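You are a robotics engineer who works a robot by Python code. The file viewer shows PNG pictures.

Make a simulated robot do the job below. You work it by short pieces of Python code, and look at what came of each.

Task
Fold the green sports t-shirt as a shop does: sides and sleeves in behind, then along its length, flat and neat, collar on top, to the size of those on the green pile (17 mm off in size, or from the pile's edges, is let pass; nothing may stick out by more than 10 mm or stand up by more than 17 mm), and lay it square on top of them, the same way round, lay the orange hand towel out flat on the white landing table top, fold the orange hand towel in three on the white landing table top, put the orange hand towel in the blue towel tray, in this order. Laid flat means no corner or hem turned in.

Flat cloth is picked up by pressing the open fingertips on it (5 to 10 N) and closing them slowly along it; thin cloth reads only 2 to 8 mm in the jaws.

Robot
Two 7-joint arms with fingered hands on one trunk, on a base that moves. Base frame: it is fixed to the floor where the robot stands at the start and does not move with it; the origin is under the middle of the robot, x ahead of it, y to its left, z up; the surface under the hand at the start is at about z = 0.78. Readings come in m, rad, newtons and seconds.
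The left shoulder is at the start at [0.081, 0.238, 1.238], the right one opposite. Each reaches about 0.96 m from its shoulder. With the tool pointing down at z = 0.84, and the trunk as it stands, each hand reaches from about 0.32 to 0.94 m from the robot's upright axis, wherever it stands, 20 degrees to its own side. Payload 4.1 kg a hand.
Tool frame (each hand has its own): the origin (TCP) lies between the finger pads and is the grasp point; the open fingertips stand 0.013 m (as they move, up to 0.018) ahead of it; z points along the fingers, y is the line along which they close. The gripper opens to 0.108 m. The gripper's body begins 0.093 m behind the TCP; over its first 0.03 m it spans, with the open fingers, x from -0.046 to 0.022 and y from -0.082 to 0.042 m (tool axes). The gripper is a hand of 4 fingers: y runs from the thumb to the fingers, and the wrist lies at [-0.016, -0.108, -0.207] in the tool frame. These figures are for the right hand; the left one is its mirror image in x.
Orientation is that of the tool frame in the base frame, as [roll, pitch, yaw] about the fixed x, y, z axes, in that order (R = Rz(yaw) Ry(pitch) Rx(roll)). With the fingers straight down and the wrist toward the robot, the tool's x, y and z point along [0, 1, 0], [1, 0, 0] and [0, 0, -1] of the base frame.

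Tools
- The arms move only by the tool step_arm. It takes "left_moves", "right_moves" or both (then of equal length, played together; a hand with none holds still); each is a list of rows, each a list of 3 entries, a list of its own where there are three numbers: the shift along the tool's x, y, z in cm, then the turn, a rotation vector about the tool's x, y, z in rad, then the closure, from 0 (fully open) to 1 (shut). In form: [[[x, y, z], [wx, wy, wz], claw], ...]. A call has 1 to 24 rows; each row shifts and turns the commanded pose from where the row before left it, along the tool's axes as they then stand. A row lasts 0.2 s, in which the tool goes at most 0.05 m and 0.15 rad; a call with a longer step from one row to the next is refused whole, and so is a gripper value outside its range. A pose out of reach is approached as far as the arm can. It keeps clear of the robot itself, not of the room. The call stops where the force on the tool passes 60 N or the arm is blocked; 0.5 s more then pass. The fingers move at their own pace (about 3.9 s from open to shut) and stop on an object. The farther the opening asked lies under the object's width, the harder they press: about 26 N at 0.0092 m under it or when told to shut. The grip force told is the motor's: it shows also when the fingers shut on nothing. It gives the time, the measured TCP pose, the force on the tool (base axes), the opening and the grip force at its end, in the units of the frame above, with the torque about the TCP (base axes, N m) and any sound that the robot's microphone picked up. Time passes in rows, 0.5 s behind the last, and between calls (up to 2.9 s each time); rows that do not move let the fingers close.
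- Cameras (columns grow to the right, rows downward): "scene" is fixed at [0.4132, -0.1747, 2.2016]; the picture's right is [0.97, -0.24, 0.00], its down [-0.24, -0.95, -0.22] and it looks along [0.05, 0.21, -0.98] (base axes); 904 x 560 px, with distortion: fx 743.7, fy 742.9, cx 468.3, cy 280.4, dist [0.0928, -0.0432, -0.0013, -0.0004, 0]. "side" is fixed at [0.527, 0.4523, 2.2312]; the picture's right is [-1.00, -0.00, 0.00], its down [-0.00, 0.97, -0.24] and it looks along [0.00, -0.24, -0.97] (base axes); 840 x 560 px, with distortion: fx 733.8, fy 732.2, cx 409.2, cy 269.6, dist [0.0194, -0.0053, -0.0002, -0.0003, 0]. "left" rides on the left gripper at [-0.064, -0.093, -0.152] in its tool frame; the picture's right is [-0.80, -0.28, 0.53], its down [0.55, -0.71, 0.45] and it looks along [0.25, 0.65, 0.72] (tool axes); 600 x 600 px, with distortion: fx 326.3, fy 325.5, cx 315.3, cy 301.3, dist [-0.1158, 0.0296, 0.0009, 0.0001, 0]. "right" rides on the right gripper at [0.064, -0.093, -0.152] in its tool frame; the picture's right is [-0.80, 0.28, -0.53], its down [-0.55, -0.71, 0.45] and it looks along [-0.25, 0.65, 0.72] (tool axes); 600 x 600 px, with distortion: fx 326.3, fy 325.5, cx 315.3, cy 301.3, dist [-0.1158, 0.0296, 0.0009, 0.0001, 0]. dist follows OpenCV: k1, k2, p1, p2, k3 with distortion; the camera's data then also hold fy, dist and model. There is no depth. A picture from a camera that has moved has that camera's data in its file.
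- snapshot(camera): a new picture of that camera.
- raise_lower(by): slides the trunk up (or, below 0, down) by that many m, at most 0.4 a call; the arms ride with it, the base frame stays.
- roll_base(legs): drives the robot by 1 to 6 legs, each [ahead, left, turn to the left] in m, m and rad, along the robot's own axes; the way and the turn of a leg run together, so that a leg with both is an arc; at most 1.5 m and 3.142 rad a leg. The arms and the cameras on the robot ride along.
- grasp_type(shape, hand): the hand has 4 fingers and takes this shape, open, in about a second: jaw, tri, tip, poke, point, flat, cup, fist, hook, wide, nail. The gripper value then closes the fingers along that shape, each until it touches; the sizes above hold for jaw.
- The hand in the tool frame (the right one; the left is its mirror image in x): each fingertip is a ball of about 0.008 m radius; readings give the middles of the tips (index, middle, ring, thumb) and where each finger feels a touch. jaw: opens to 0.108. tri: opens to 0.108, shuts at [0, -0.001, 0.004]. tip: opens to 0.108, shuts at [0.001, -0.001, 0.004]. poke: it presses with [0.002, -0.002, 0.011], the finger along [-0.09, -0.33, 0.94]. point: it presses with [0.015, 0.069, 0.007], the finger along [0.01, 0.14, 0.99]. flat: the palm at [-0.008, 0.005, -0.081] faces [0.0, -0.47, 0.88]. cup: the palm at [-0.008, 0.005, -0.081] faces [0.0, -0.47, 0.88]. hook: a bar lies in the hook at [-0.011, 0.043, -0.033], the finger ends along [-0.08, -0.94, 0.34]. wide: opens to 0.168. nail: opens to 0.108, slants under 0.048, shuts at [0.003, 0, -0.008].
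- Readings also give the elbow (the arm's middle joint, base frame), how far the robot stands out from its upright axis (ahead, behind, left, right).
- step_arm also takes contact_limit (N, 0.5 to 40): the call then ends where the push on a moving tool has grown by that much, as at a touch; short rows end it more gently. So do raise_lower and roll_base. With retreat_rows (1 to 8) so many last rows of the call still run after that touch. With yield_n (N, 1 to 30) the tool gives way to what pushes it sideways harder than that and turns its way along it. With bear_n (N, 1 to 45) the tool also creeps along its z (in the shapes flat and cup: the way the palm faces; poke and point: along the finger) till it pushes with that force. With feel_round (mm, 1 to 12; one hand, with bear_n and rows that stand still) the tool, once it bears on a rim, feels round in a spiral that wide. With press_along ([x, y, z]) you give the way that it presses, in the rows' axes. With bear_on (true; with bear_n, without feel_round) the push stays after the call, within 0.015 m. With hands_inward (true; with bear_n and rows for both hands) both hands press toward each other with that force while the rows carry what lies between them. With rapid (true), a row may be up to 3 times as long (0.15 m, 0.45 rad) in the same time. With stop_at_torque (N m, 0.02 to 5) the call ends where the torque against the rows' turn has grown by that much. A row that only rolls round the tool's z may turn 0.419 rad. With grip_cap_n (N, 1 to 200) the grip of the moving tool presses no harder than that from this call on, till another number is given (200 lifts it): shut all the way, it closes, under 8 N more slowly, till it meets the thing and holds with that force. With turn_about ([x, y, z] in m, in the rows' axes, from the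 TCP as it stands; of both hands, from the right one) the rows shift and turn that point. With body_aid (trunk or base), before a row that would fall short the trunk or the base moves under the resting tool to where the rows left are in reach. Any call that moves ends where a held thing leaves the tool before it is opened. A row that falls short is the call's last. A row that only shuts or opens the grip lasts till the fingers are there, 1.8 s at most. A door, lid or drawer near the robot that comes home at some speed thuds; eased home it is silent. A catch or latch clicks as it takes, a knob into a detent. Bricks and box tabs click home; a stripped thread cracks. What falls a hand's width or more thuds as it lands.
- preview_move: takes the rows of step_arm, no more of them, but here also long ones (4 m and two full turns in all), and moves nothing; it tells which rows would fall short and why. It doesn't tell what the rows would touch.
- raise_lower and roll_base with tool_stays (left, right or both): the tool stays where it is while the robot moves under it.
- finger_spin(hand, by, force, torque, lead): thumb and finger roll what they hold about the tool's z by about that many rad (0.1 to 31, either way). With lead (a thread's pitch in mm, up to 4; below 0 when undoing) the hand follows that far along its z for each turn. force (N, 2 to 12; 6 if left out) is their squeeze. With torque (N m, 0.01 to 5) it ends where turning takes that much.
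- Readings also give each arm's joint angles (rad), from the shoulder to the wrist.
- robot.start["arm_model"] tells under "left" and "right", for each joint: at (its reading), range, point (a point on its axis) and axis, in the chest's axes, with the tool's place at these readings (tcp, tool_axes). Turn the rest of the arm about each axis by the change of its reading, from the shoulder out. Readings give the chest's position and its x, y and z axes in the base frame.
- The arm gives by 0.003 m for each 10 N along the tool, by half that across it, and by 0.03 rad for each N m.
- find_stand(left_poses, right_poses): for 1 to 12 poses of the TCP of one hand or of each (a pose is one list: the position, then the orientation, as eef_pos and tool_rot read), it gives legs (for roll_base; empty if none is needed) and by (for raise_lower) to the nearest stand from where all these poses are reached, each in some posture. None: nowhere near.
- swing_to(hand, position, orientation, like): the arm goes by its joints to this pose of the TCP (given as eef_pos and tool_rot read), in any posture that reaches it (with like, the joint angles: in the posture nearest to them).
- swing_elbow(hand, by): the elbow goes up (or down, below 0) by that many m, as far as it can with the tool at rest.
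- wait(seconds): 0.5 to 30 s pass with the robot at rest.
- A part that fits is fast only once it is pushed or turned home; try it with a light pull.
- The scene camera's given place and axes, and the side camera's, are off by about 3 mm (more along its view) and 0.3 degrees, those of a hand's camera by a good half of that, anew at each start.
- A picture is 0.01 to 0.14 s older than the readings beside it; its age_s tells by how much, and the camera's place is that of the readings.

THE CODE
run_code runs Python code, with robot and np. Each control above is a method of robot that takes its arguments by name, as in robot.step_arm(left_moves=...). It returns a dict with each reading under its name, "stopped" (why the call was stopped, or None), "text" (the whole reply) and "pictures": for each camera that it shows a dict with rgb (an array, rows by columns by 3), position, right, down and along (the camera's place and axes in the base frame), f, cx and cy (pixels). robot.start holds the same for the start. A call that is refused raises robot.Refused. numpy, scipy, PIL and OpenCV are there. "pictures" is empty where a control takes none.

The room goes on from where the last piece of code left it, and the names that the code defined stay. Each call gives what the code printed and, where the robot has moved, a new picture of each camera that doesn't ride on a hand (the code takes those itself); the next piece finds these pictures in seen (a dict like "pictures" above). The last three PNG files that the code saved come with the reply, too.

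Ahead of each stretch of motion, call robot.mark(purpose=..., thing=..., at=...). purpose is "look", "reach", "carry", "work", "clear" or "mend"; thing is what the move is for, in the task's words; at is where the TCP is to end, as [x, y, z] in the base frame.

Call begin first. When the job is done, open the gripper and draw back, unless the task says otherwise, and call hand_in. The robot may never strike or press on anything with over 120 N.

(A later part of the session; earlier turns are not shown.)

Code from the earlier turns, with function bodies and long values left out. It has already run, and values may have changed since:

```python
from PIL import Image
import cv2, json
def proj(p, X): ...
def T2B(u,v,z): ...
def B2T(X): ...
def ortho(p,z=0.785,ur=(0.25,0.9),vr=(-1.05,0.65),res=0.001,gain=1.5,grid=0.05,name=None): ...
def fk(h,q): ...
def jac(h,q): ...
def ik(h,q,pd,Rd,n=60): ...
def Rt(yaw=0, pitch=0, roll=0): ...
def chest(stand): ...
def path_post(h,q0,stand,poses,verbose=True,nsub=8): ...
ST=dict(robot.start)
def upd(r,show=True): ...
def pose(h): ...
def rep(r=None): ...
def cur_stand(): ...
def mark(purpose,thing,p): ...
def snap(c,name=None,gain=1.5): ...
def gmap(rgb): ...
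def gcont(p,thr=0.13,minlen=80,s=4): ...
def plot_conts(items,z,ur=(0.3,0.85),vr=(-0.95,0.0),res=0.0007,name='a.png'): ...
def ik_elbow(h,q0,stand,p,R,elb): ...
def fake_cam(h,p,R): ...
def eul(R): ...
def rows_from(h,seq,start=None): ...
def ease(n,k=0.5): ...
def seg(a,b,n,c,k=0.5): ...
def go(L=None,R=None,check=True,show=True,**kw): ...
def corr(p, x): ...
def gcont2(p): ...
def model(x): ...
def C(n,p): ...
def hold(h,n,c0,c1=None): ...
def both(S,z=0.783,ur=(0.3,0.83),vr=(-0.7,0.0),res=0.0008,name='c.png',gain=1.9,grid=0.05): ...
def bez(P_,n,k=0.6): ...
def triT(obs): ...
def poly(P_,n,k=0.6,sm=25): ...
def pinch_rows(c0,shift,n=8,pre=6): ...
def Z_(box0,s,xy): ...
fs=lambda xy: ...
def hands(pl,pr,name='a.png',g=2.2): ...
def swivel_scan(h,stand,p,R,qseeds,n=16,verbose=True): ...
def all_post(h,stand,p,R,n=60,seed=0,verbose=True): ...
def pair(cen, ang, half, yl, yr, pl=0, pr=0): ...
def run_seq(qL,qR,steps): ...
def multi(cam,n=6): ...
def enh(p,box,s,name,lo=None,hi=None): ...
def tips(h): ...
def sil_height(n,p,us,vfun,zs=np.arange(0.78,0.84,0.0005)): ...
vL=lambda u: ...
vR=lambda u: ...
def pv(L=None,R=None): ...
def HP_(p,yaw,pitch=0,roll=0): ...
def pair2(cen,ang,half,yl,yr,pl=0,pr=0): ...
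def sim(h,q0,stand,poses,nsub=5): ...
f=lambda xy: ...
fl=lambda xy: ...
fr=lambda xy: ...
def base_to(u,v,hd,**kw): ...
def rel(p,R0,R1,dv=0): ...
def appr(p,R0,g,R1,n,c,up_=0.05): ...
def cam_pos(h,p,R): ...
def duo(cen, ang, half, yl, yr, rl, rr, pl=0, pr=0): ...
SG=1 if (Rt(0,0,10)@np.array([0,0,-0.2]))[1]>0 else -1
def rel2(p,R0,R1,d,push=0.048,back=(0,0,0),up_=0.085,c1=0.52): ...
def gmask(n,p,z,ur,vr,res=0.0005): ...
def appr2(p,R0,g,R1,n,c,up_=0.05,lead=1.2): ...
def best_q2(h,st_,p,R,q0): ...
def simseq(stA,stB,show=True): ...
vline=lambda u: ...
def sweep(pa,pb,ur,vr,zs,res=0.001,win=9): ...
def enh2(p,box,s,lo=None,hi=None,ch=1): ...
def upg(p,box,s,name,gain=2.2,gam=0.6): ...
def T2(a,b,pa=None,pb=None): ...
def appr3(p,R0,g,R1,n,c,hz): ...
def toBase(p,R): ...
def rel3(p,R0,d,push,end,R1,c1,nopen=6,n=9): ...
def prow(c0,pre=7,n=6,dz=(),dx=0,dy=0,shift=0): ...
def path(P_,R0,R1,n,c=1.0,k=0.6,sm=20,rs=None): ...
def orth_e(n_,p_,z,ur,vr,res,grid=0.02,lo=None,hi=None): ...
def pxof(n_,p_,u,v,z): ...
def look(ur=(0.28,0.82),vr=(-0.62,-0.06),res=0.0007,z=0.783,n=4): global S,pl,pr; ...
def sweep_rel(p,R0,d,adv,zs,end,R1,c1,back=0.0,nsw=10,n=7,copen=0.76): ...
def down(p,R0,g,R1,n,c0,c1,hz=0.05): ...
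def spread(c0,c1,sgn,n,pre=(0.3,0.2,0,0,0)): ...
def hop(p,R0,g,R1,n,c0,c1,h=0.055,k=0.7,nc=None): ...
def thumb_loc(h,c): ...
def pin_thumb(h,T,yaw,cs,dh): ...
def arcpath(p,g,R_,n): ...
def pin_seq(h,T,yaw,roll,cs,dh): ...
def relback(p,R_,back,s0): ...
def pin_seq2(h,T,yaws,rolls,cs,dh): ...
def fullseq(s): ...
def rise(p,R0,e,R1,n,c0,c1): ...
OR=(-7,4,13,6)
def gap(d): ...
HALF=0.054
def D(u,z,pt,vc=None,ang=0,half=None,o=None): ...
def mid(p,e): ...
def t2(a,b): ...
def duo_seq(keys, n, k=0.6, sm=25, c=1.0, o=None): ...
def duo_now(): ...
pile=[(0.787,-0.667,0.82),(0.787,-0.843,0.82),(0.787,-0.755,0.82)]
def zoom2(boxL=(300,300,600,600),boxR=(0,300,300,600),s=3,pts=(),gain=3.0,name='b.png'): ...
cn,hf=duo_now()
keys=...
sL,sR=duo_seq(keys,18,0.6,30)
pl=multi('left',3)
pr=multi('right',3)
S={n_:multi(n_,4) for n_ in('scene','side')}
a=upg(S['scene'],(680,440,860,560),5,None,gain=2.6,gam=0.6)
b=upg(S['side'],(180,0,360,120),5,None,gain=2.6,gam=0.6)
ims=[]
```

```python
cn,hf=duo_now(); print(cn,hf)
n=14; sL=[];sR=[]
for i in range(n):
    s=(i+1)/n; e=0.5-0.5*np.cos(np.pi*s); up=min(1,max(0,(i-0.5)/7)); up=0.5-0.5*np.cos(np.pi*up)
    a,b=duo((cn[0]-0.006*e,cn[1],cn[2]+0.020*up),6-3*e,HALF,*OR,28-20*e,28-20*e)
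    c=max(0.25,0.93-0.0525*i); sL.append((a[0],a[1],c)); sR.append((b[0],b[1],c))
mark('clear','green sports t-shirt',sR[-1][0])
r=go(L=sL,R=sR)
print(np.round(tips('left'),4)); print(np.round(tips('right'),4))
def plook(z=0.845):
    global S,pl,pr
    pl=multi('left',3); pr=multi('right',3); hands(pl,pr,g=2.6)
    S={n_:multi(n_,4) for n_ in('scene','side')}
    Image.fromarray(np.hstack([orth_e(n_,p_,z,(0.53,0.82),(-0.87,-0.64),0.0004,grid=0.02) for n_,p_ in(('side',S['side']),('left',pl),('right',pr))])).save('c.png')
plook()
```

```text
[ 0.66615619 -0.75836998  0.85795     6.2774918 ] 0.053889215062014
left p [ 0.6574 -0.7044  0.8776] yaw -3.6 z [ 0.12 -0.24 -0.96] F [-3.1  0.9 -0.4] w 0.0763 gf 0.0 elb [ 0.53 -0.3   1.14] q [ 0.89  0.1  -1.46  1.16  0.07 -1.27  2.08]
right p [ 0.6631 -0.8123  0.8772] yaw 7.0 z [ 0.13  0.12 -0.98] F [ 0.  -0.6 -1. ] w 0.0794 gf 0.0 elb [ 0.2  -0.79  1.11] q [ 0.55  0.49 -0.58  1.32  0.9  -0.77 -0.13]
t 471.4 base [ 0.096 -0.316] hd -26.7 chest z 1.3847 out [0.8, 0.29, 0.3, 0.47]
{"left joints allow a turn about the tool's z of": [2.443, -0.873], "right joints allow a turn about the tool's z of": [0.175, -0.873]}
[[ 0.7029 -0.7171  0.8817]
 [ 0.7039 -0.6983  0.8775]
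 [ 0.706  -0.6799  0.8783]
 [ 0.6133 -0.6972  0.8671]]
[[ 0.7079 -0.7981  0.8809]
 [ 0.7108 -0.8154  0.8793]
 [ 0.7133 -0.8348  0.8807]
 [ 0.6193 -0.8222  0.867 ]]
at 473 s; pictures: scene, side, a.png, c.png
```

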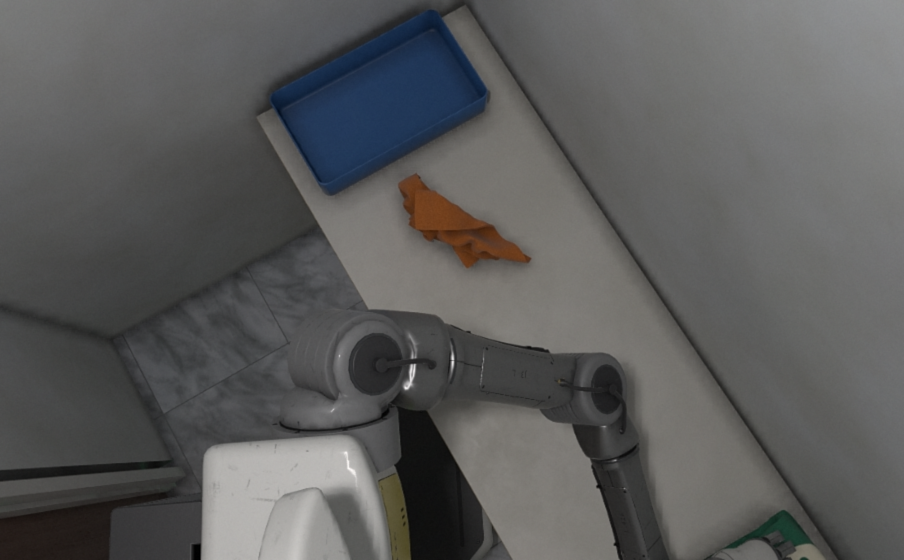

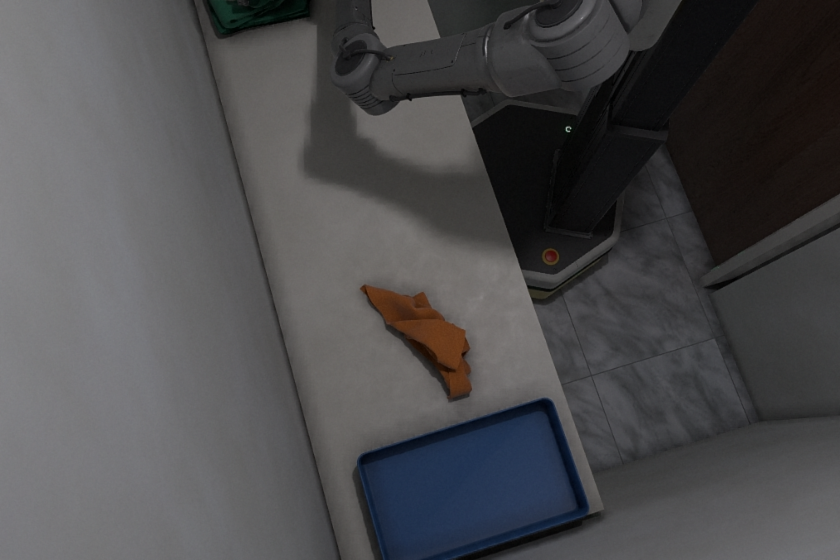

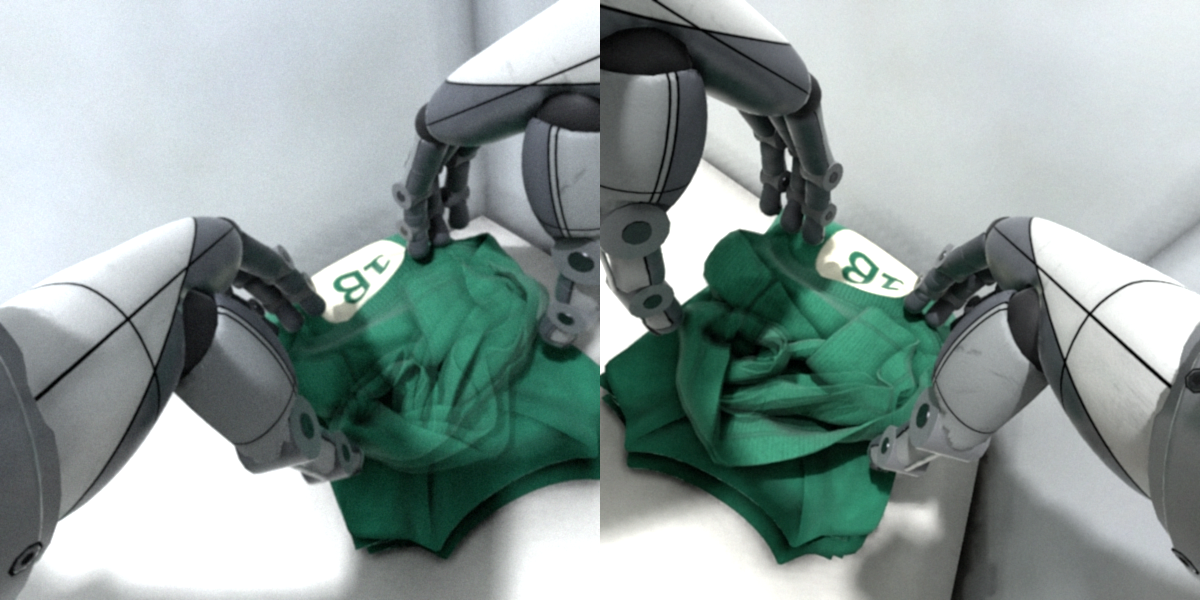

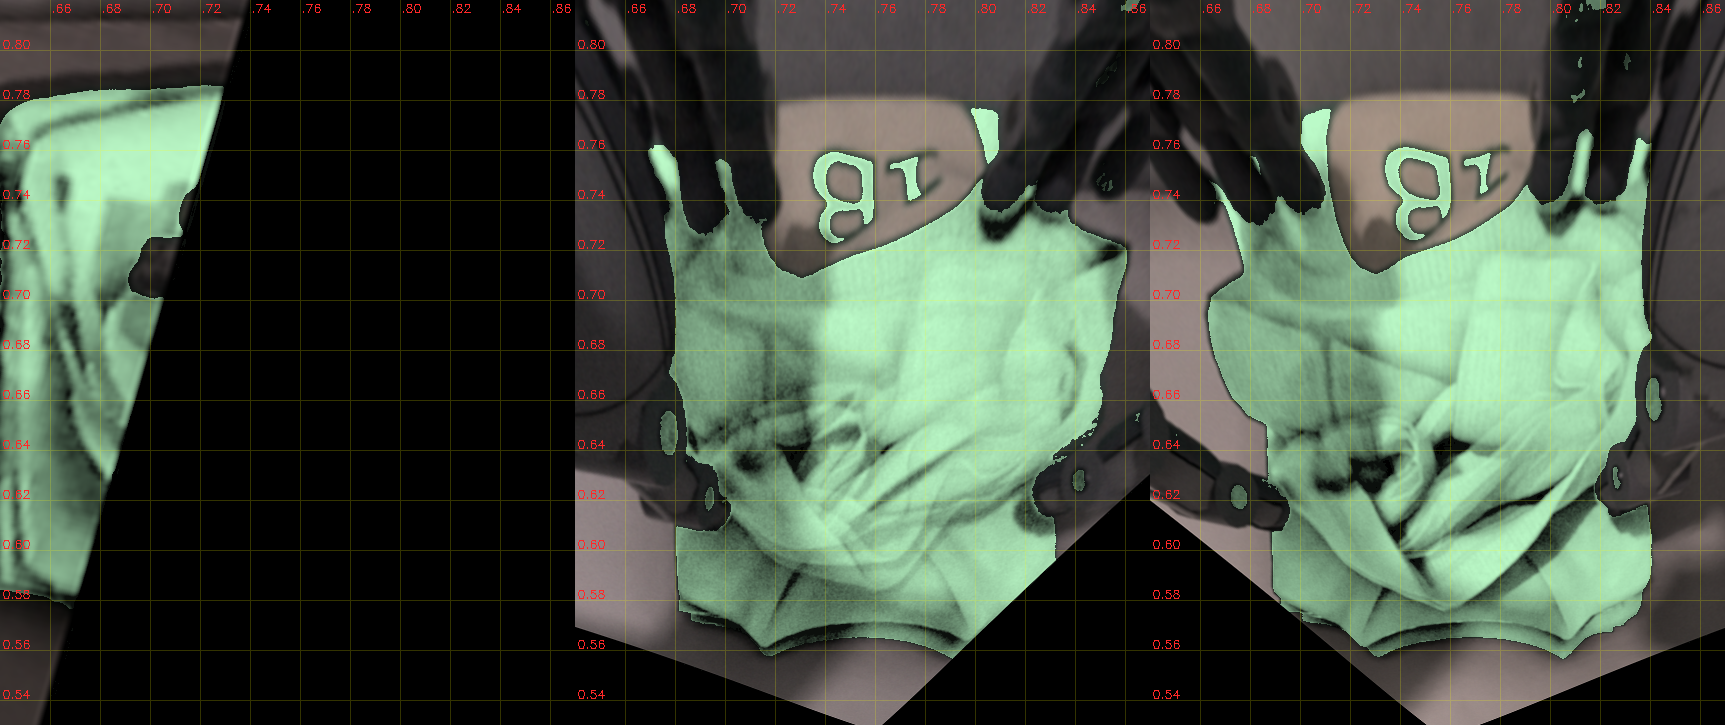

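```python
plook(0.85)
zoom2((240,190,600,550),(0,190,360,550),s=2.5 if False else 3,gain=2.8,name='a.png')
```

```text
at 473 s; pictures: c.png
```

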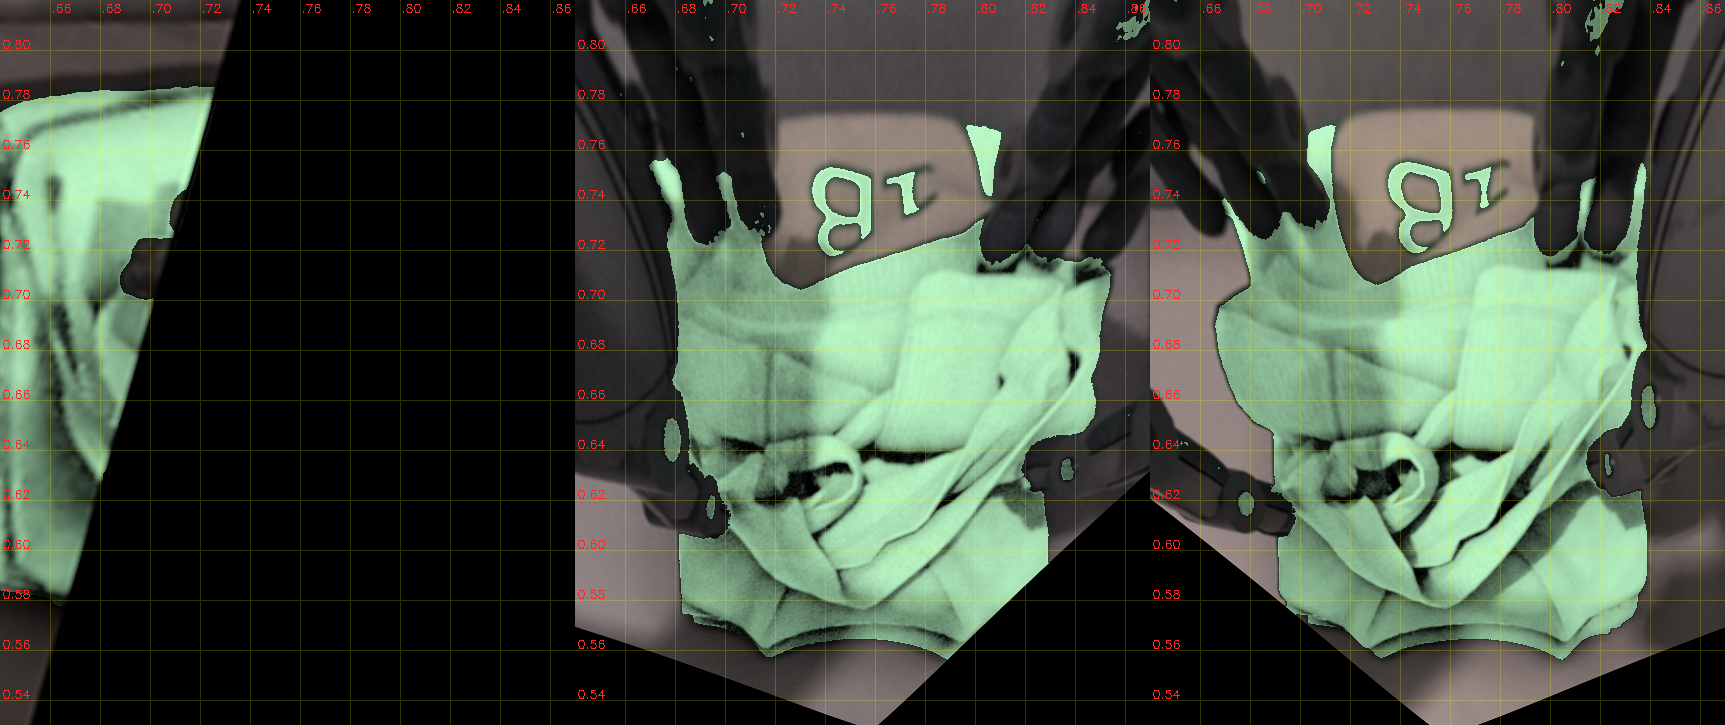

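```python
def enh(p_,box,s):
    x0,y0,x1,y1=box; im=cv2.resize(np.asarray(p_['rgb'],np.float32)[y0:y1,x0:x1],None,fx=s,fy=s,interpolation=cv2.INTER_CUBIC)
    m=(im[...,1]-im[...,0])/(im[...,1]+im[...,0]+5)>0.15
    hi=np.percentile(im[...,1][m],99.5); return (np.clip(im/hi,0,1)**0.8*255).astype(np.uint8)
pl=multi('left',5); pr=multi('right',5)
Image.fromarray(enh(pl,(250,200,600,560),4)).save('d.png'); Image.fromarray(enh(pr,(0,190,350,560),4)).save('e.png')
```

```text
at 473 s; pictures: d.png, e.png
```

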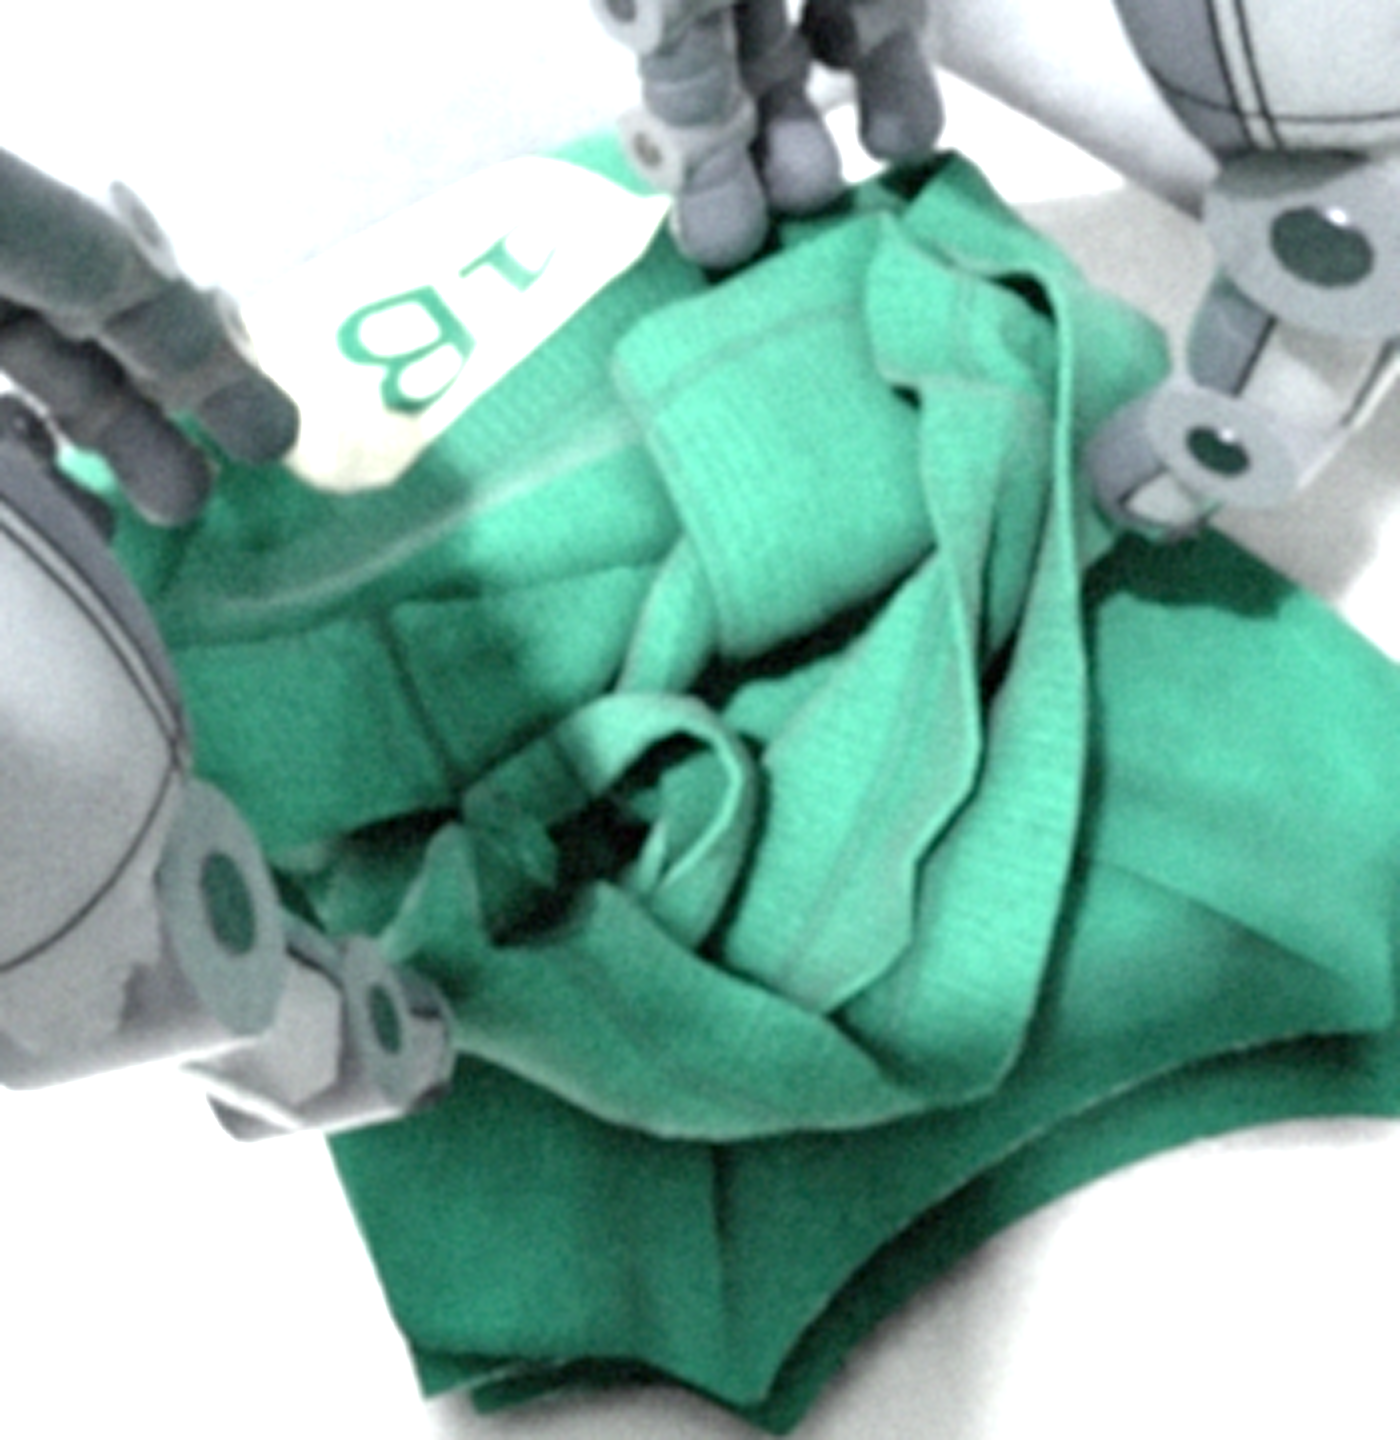

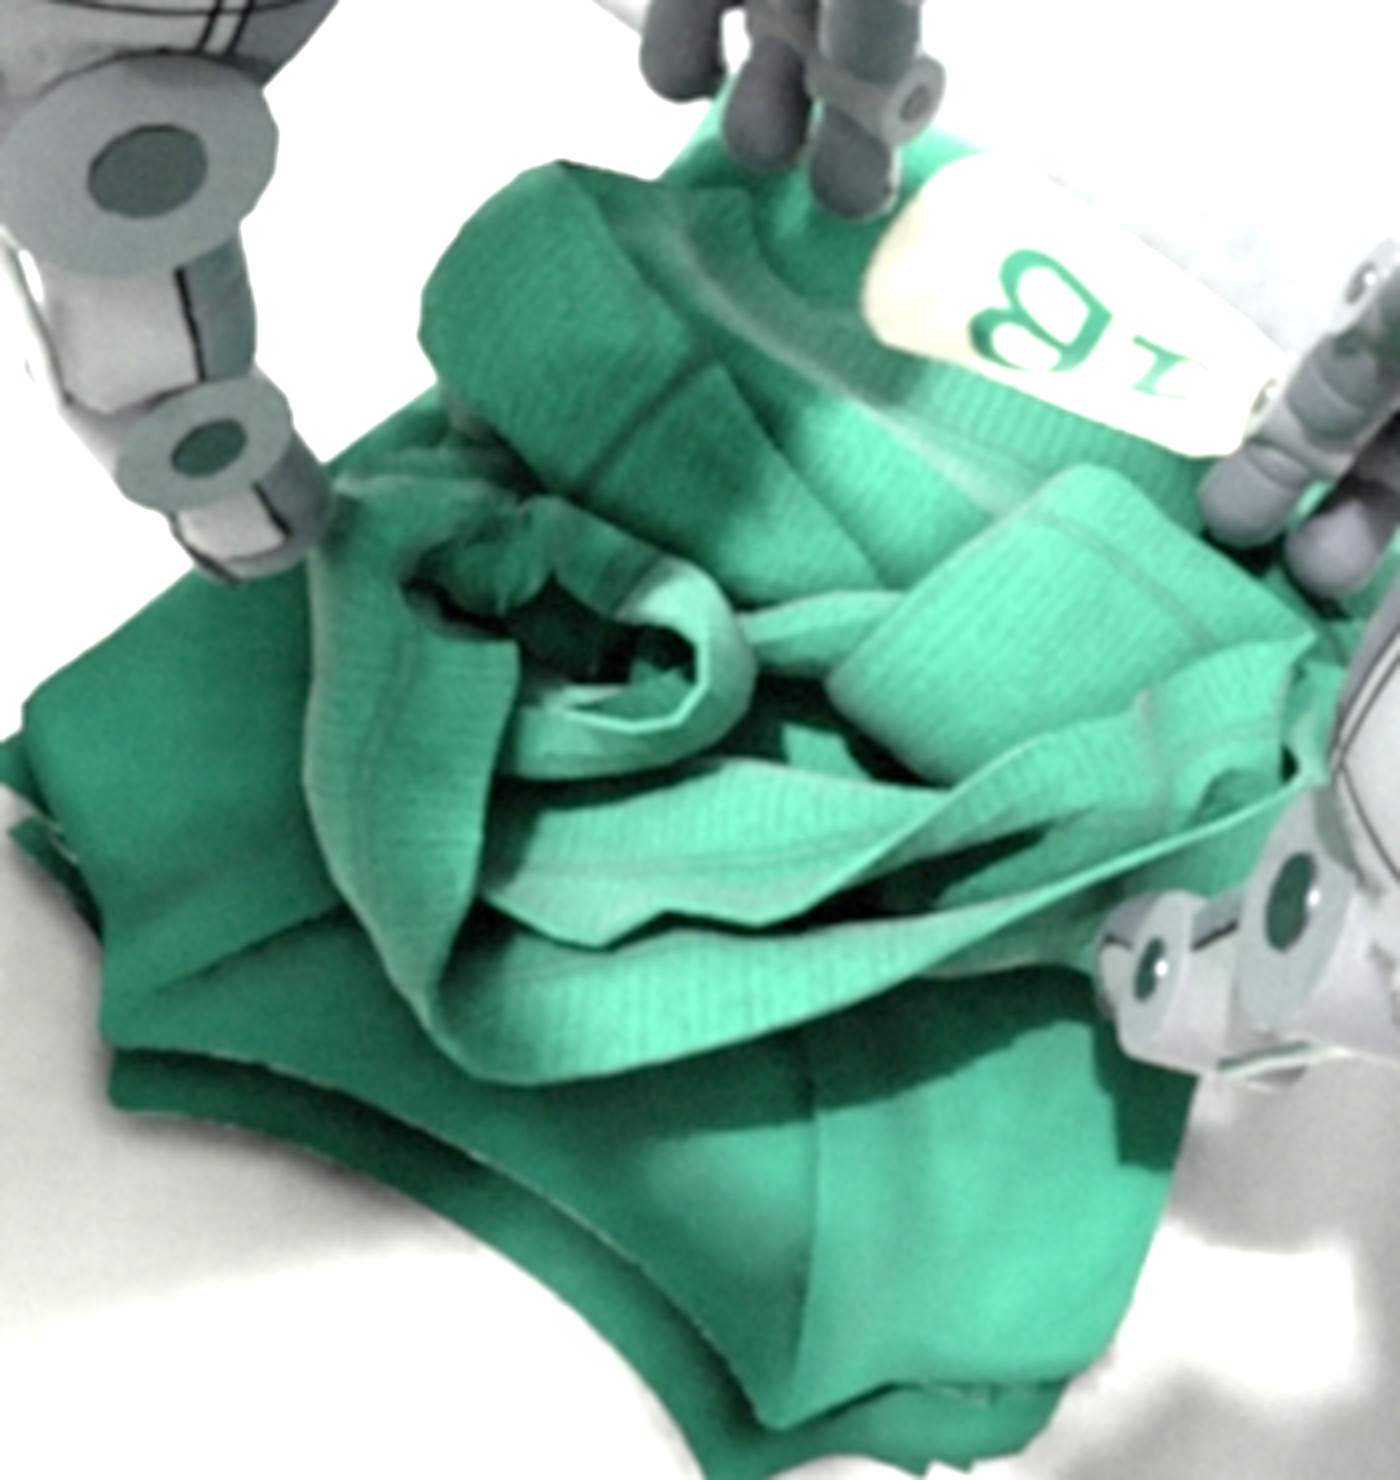

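```python
def warp(p_,z,ur,vr,res,du=0,dv=0):
    us=np.arange(ur[1],ur[0],-res); vs=np.arange(vr[1],vr[0],-res); uu,vv=np.meshgrid(us,vs,indexing='ij')
    uv=proj(p_,T2B(uu+du,vv+dv,np.full_like(uu,z))).astype(np.float32)
    return cv2.remap(np.asarray(p_['rgb'],np.float32),uv[...,0],uv[...,1],cv2.INTER_LINEAR)
def hmap(pa,pb,ur=(0.54,0.81),vr=(-0.87,-0.65),zs=np.arange(0.79,0.895,0.002),res=0.0008,dus=(0,),sg=5,hp=4):
    best=None
    for du in dus:
        sc=[];cols=[]
        for z in zs:
            A=warp(pa,z,ur,vr,res,du/2);B=warp(pb,z,ur,vr,res,-du/2)
            a=np.log(A[...,1]+3);b=np.log(B[...,1]+3); a=a-cv2.GaussianBlur(a,(0,0),hp); b=b-cv2.GaussianBlur(b,(0,0),hp)
            G=lambda x:cv2.GaussianBlur(x,(0,0),sg)
            ncc=G(a*b)/np.sqrt(G(a*a)*G(b*b)+1e-8); ncc[(A.sum(2)==0)|(B.sum(2)==0)]=-1
            sc.append(ncc);cols.append(0.5*(A+B))
        sc=np.array(sc); m=np.mean(np.maximum(sc.max(0),0)**2)
        if len(dus)>1: print('du %.4f score %.3f'%(du,m))
        if best is None or m>best[0]: best=(m,sc,np.array(cols),du)
    _,sc,cols,du=best; k=sc.argmax(0); col=np.take_along_axis(cols,k[None,...,None],0)[0]
    return zs[k],sc.max(0),col,(ur,vr,res)
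def show_h(H,name='b.png',z0=0.81,z1=0.89,th=0.55,s=3):
    zz,sc,col,(ur,vr,res)=H
    a=cv2.applyColorMap((np.clip((zz-z0)/(z1-z0),0,1)*255).astype(np.uint8),cv2.COLORMAP_TURBO)[...,::-1].copy(); a[sc<th]=30
    b=(np.clip(col/np.percentile(col[...,1],85),0,1)**0.8*220).astype(np.uint8); out=[]
    for j,im in enumerate((a,b)):
        im=cv2.resize(im,None,fx=s,fy=s,interpolation=cv2.INTER_NEAREST if j==0 else cv2.INTER_CUBIC)
        for u in np.arange(np.ceil(ur[0]/0.02)*0.02,ur[1],0.02):
            r_=int((ur[1]-u)/res*s); cv2.putText(im,f'{u:.2f}',(2,r_+4),0,0.45,(255,255,255),1)
            for v in np.arange(np.ceil(vr[0]/0.02)*0.02,vr[1],0.02):
                c=int((vr[1]-v)/res*s); cv2.circle(im,(c,r_),1,(255,255,255),-1)
                i_,j_=min(zz.shape[0]-1,r_//s),min(zz.shape[1]-1,c//s)
                if j==0 and sc[i_,j_]>th: cv2.putText(im,'%d'%round(zz[i_,j_]*1000-800),(c+3,r_-3),0,0.45,(0,0,0),1)
        for v in np.arange(np.ceil(vr[0]/0.02)*0.02,vr[1],0.02): cv2.putText(im,f'{abs(v):.2f}'[1:],(int((vr[1]-v)/res*s)-10,12),0,0.45,(255,255,255),1)
        out.append(im)
    Image.fromarray(np.hstack(out)).save(name)
H=hmap(pl,pr,dus=(-0.004,-0.002,0,0.002,0.004)); show_h(H)
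```

```text
du -0.0040 score 0.368
du -0.0020 score 0.342
du 0.0000 score 0.244
du 0.0020 score 0.181
du 0.0040 score 0.164
at 473 s; pictures: b.png
```

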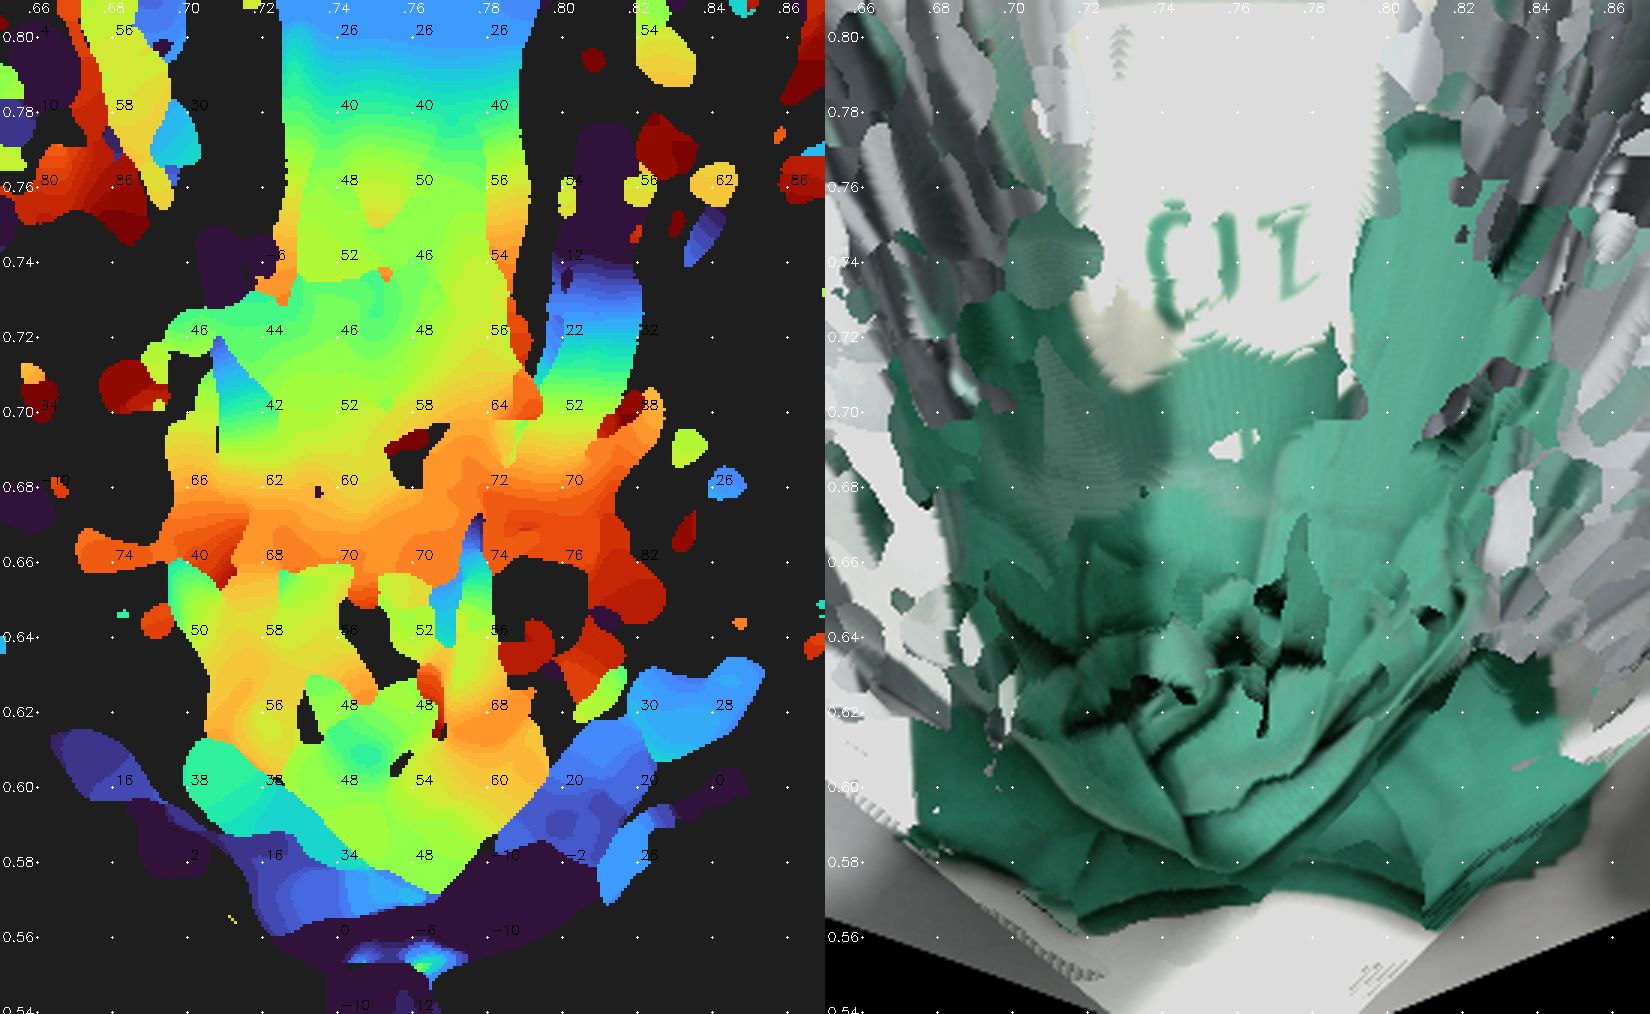

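```python
def fin_loc(h,c): return np.array([-0.01*(1 if h=='right' else -1),0.008+0.054*(1-c),0.004])
def fpose(h,F,yaw,pitch,roll,c):
    R_=Rt(yaw,pitch,SG*roll if h=='left' else -SG*roll); return (np.array(F,float)-R_@fin_loc(h,c),R_,float(c))
def fseq(h,keys,n,k=0.6,sm=20):
    # keys rows: (u,v,z of middle fingertip, yaw, pitch, roll out, c)
    return [fpose(h,q[:3],*q[3:]) for q in poly(keys,n,k,sm)]
def mingap(a,b): return min(np.linalg.norm(cam_pos('left',x[0],x[1])-cam_pos('right',y[0],y[1])) for x,y in zip(a,b))
tL=tips('left')[1]; tR=tips('right')[1]
def vv(u,s,off=0.05): return vline(u)+s*off
kL=[(*tL,-4,8,13,0.28),(0.728,vv(0.73,1,0.053),0.884,-9,-5,12,0.1),(0.743,vv(0.74,1),0.872,-12,-15,11,0.0),(0.742,vv(0.74,1),0.849,-12,-17,11,0.0)]
kR=[(*tR,7,8,6,0.27),(0.732,vv(0.73,-1,0.053),0.884,12,-5,8,0.1),(0.746,vv(0.74,-1),0.872,16,-15,9,0.0),(0.745,vv(0.74,-1),0.849,16,-17,9,0.0)]
sL=fseq('left',kL,11,0.5); sR=fseq('right',kR,11,0.5)
sL+=fseq('left',[kL[-1],(0.645,vv(0.645,1,0.051),0.848,-12,-17,11,0.0)],12,0.6,0); sR+=fseq('right',[kR[-1],(0.648,vv(0.645,-1,0.051),0.848,16,-17,9,0.0)],12,0.6,0)
print('gap',mingap(sL,sR),'thumb z',[round((p+R_@thumb_loc('right',c))[2],3) for p,R_,c in sR[:12]])
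q,e,el,wr,mg=sim('right',np.array(ST['right_joint angles']),cur_stand(),[(p,R_) for p,R_,c in sR],nsub=1); print(e,np.round(el[:,1].min(),3),mg)
q,e,el,wr,mg=sim('left',np.array(ST['left_joint angles']),cur_stand(),[(p,R_) for p,R_,c in sL],nsub=1); print(e,mg)
print(pv([(p,R_) for p,R_,c in sL],[(p,R_) for p,R_,c in sR]))
```

```text
gap 0.05688862766544946 thumb z [np.float64(0.872), np.float64(0.877), np.float64(0.884), np.float64(0.893), np.float64(0.899), np.float64(0.903), np.float64(0.904), np.float64(0.899), np.float64(0.894), np.float64(0.89), np.float64(0.887), np.float64(0.887)]
0.00017480025878278466 -0.822 0.5757695376940859
0.00017233402603325976 0.5251440580522378
every row is in reach
at 473 s; pictures: scene, side
```

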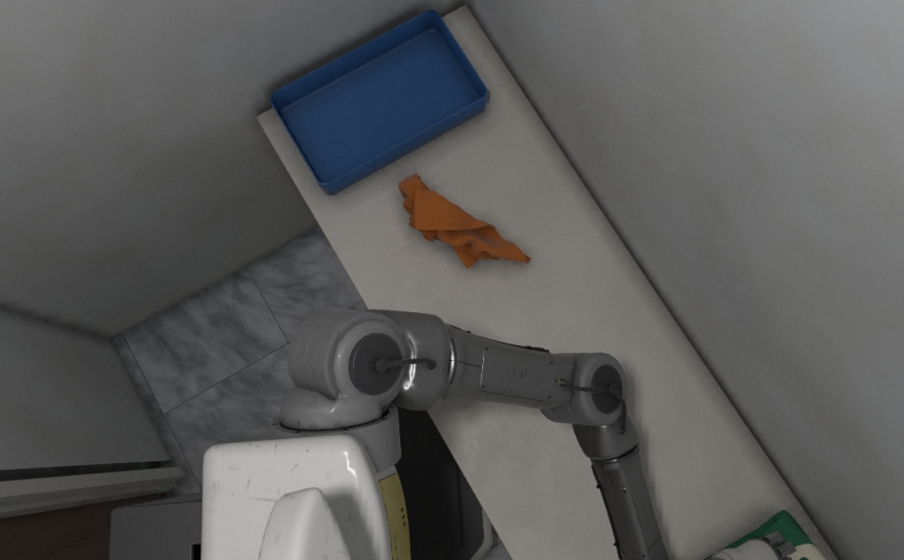

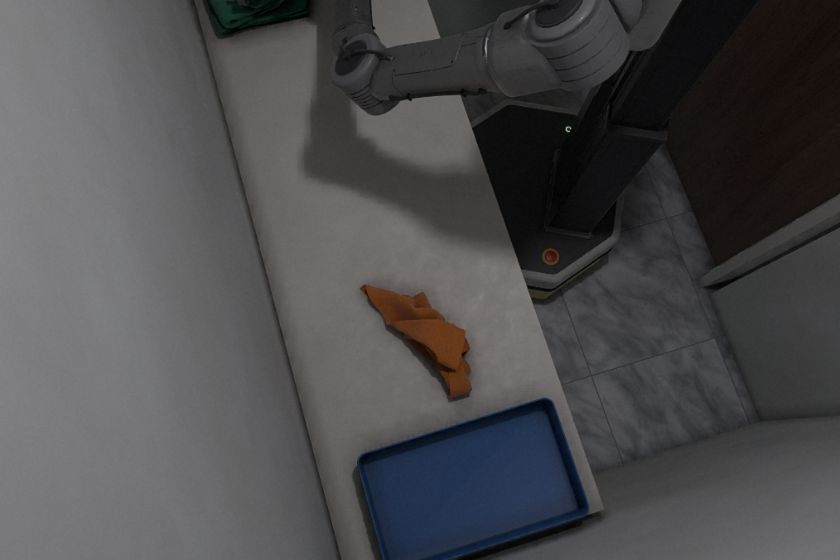

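```python
mark('reach','green sports t-shirt',sR[10][0])
r=go(L=sL[:11],R=sR[:11])
print(np.round(tips('left'),4)); print(np.round(tips('right'),4))
def hl(n=3,bl=(230,170,600,560),br=(0,170,370,560),s=2.2):
    global pl,pr
    pl=multi('left',n); pr=multi('right',n)
    Image.fromarray(np.hstack([enh(pl,bl,s),enh(pr,br,s)])).save('a.png')
hl()
```

```text
left p [ 0.6844 -0.7024  0.8729] yaw -12.3 z [-0.32 -0.13 -0.94] F [-2.7 -0.2 -0.1] w 0.1071 gf 0.1 elb [ 0.55 -0.32  1.18] q [ 1.01  0.13 -1.3   1.    0.7  -1.07  1.56]
right p [ 0.6896 -0.8138  0.871 ] yaw 16.1 z [-0.33  0.07 -0.94] F [-0.2 -0.1  0.7] w 0.1039 gf 0.1 elb [ 0.36 -0.74  1.21] q [ 1.01  0.29 -0.74  0.56  1.18 -1.09 -0.44]
t 475.7 base [ 0.096 -0.316] hd -26.7 chest z 1.3847 out [0.84, 0.29, 0.31, 0.35]
{"left joints allow a turn about the tool's z of": [0.873, -0.524], "right joints allow a turn about the tool's z of": [0.349, 0.0]}
[[ 0.7375 -0.7226  0.8534]
 [ 0.7413 -0.7054  0.8492]
 [ 0.7464 -0.6885  0.8502]
 [ 0.6281 -0.6837  0.8881]]
[[ 0.7419 -0.79    0.8503]
 [ 0.7475 -0.8055  0.848 ]
 [ 0.7532 -0.8244  0.8474]
 [ 0.6343 -0.8364  0.8865]]
at 476 s; pictures: scene, side, a.png
```

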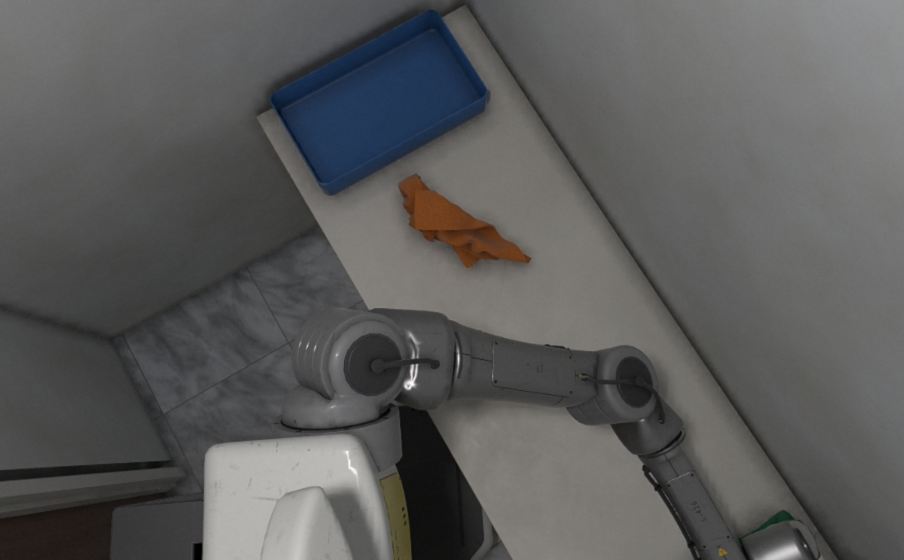

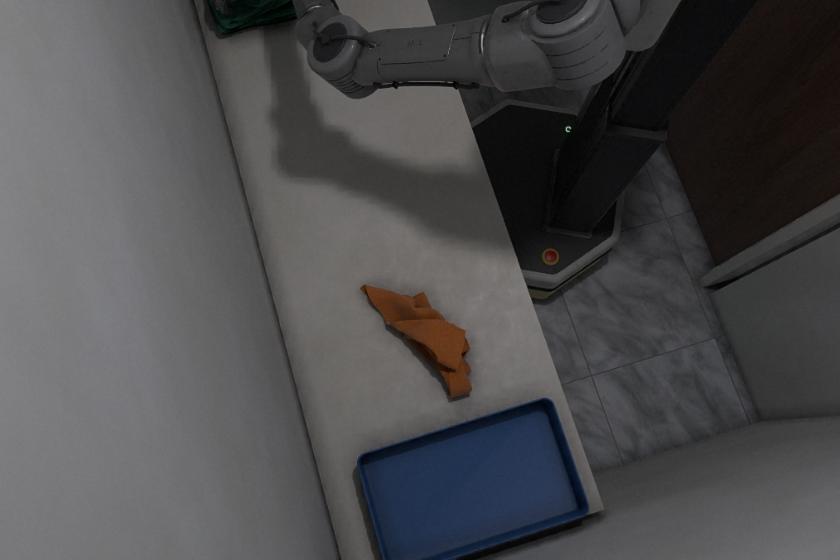

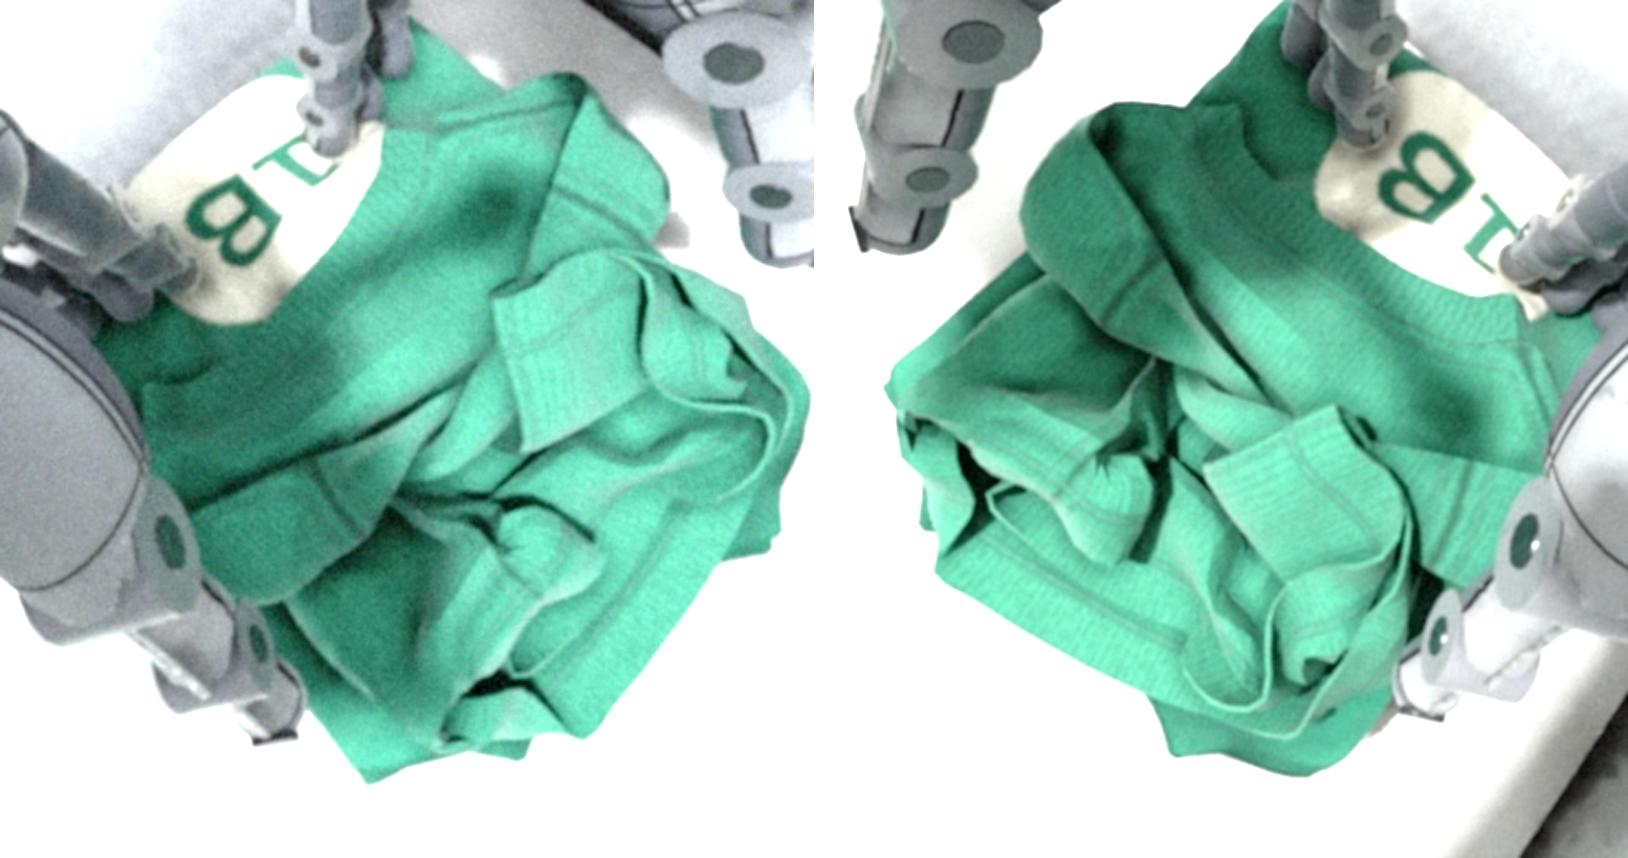

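```python
hl(4)
H=hmap(pl,pr,dus=(-0.005,-0.003,-0.001,0.001)); show_h(H)
```

```text
du -0.0050 score 0.236
du -0.0030 score 0.290
du -0.0010 score 0.265
du 0.0010 score 0.164
at 476 s; pictures: a.png, b.png
```

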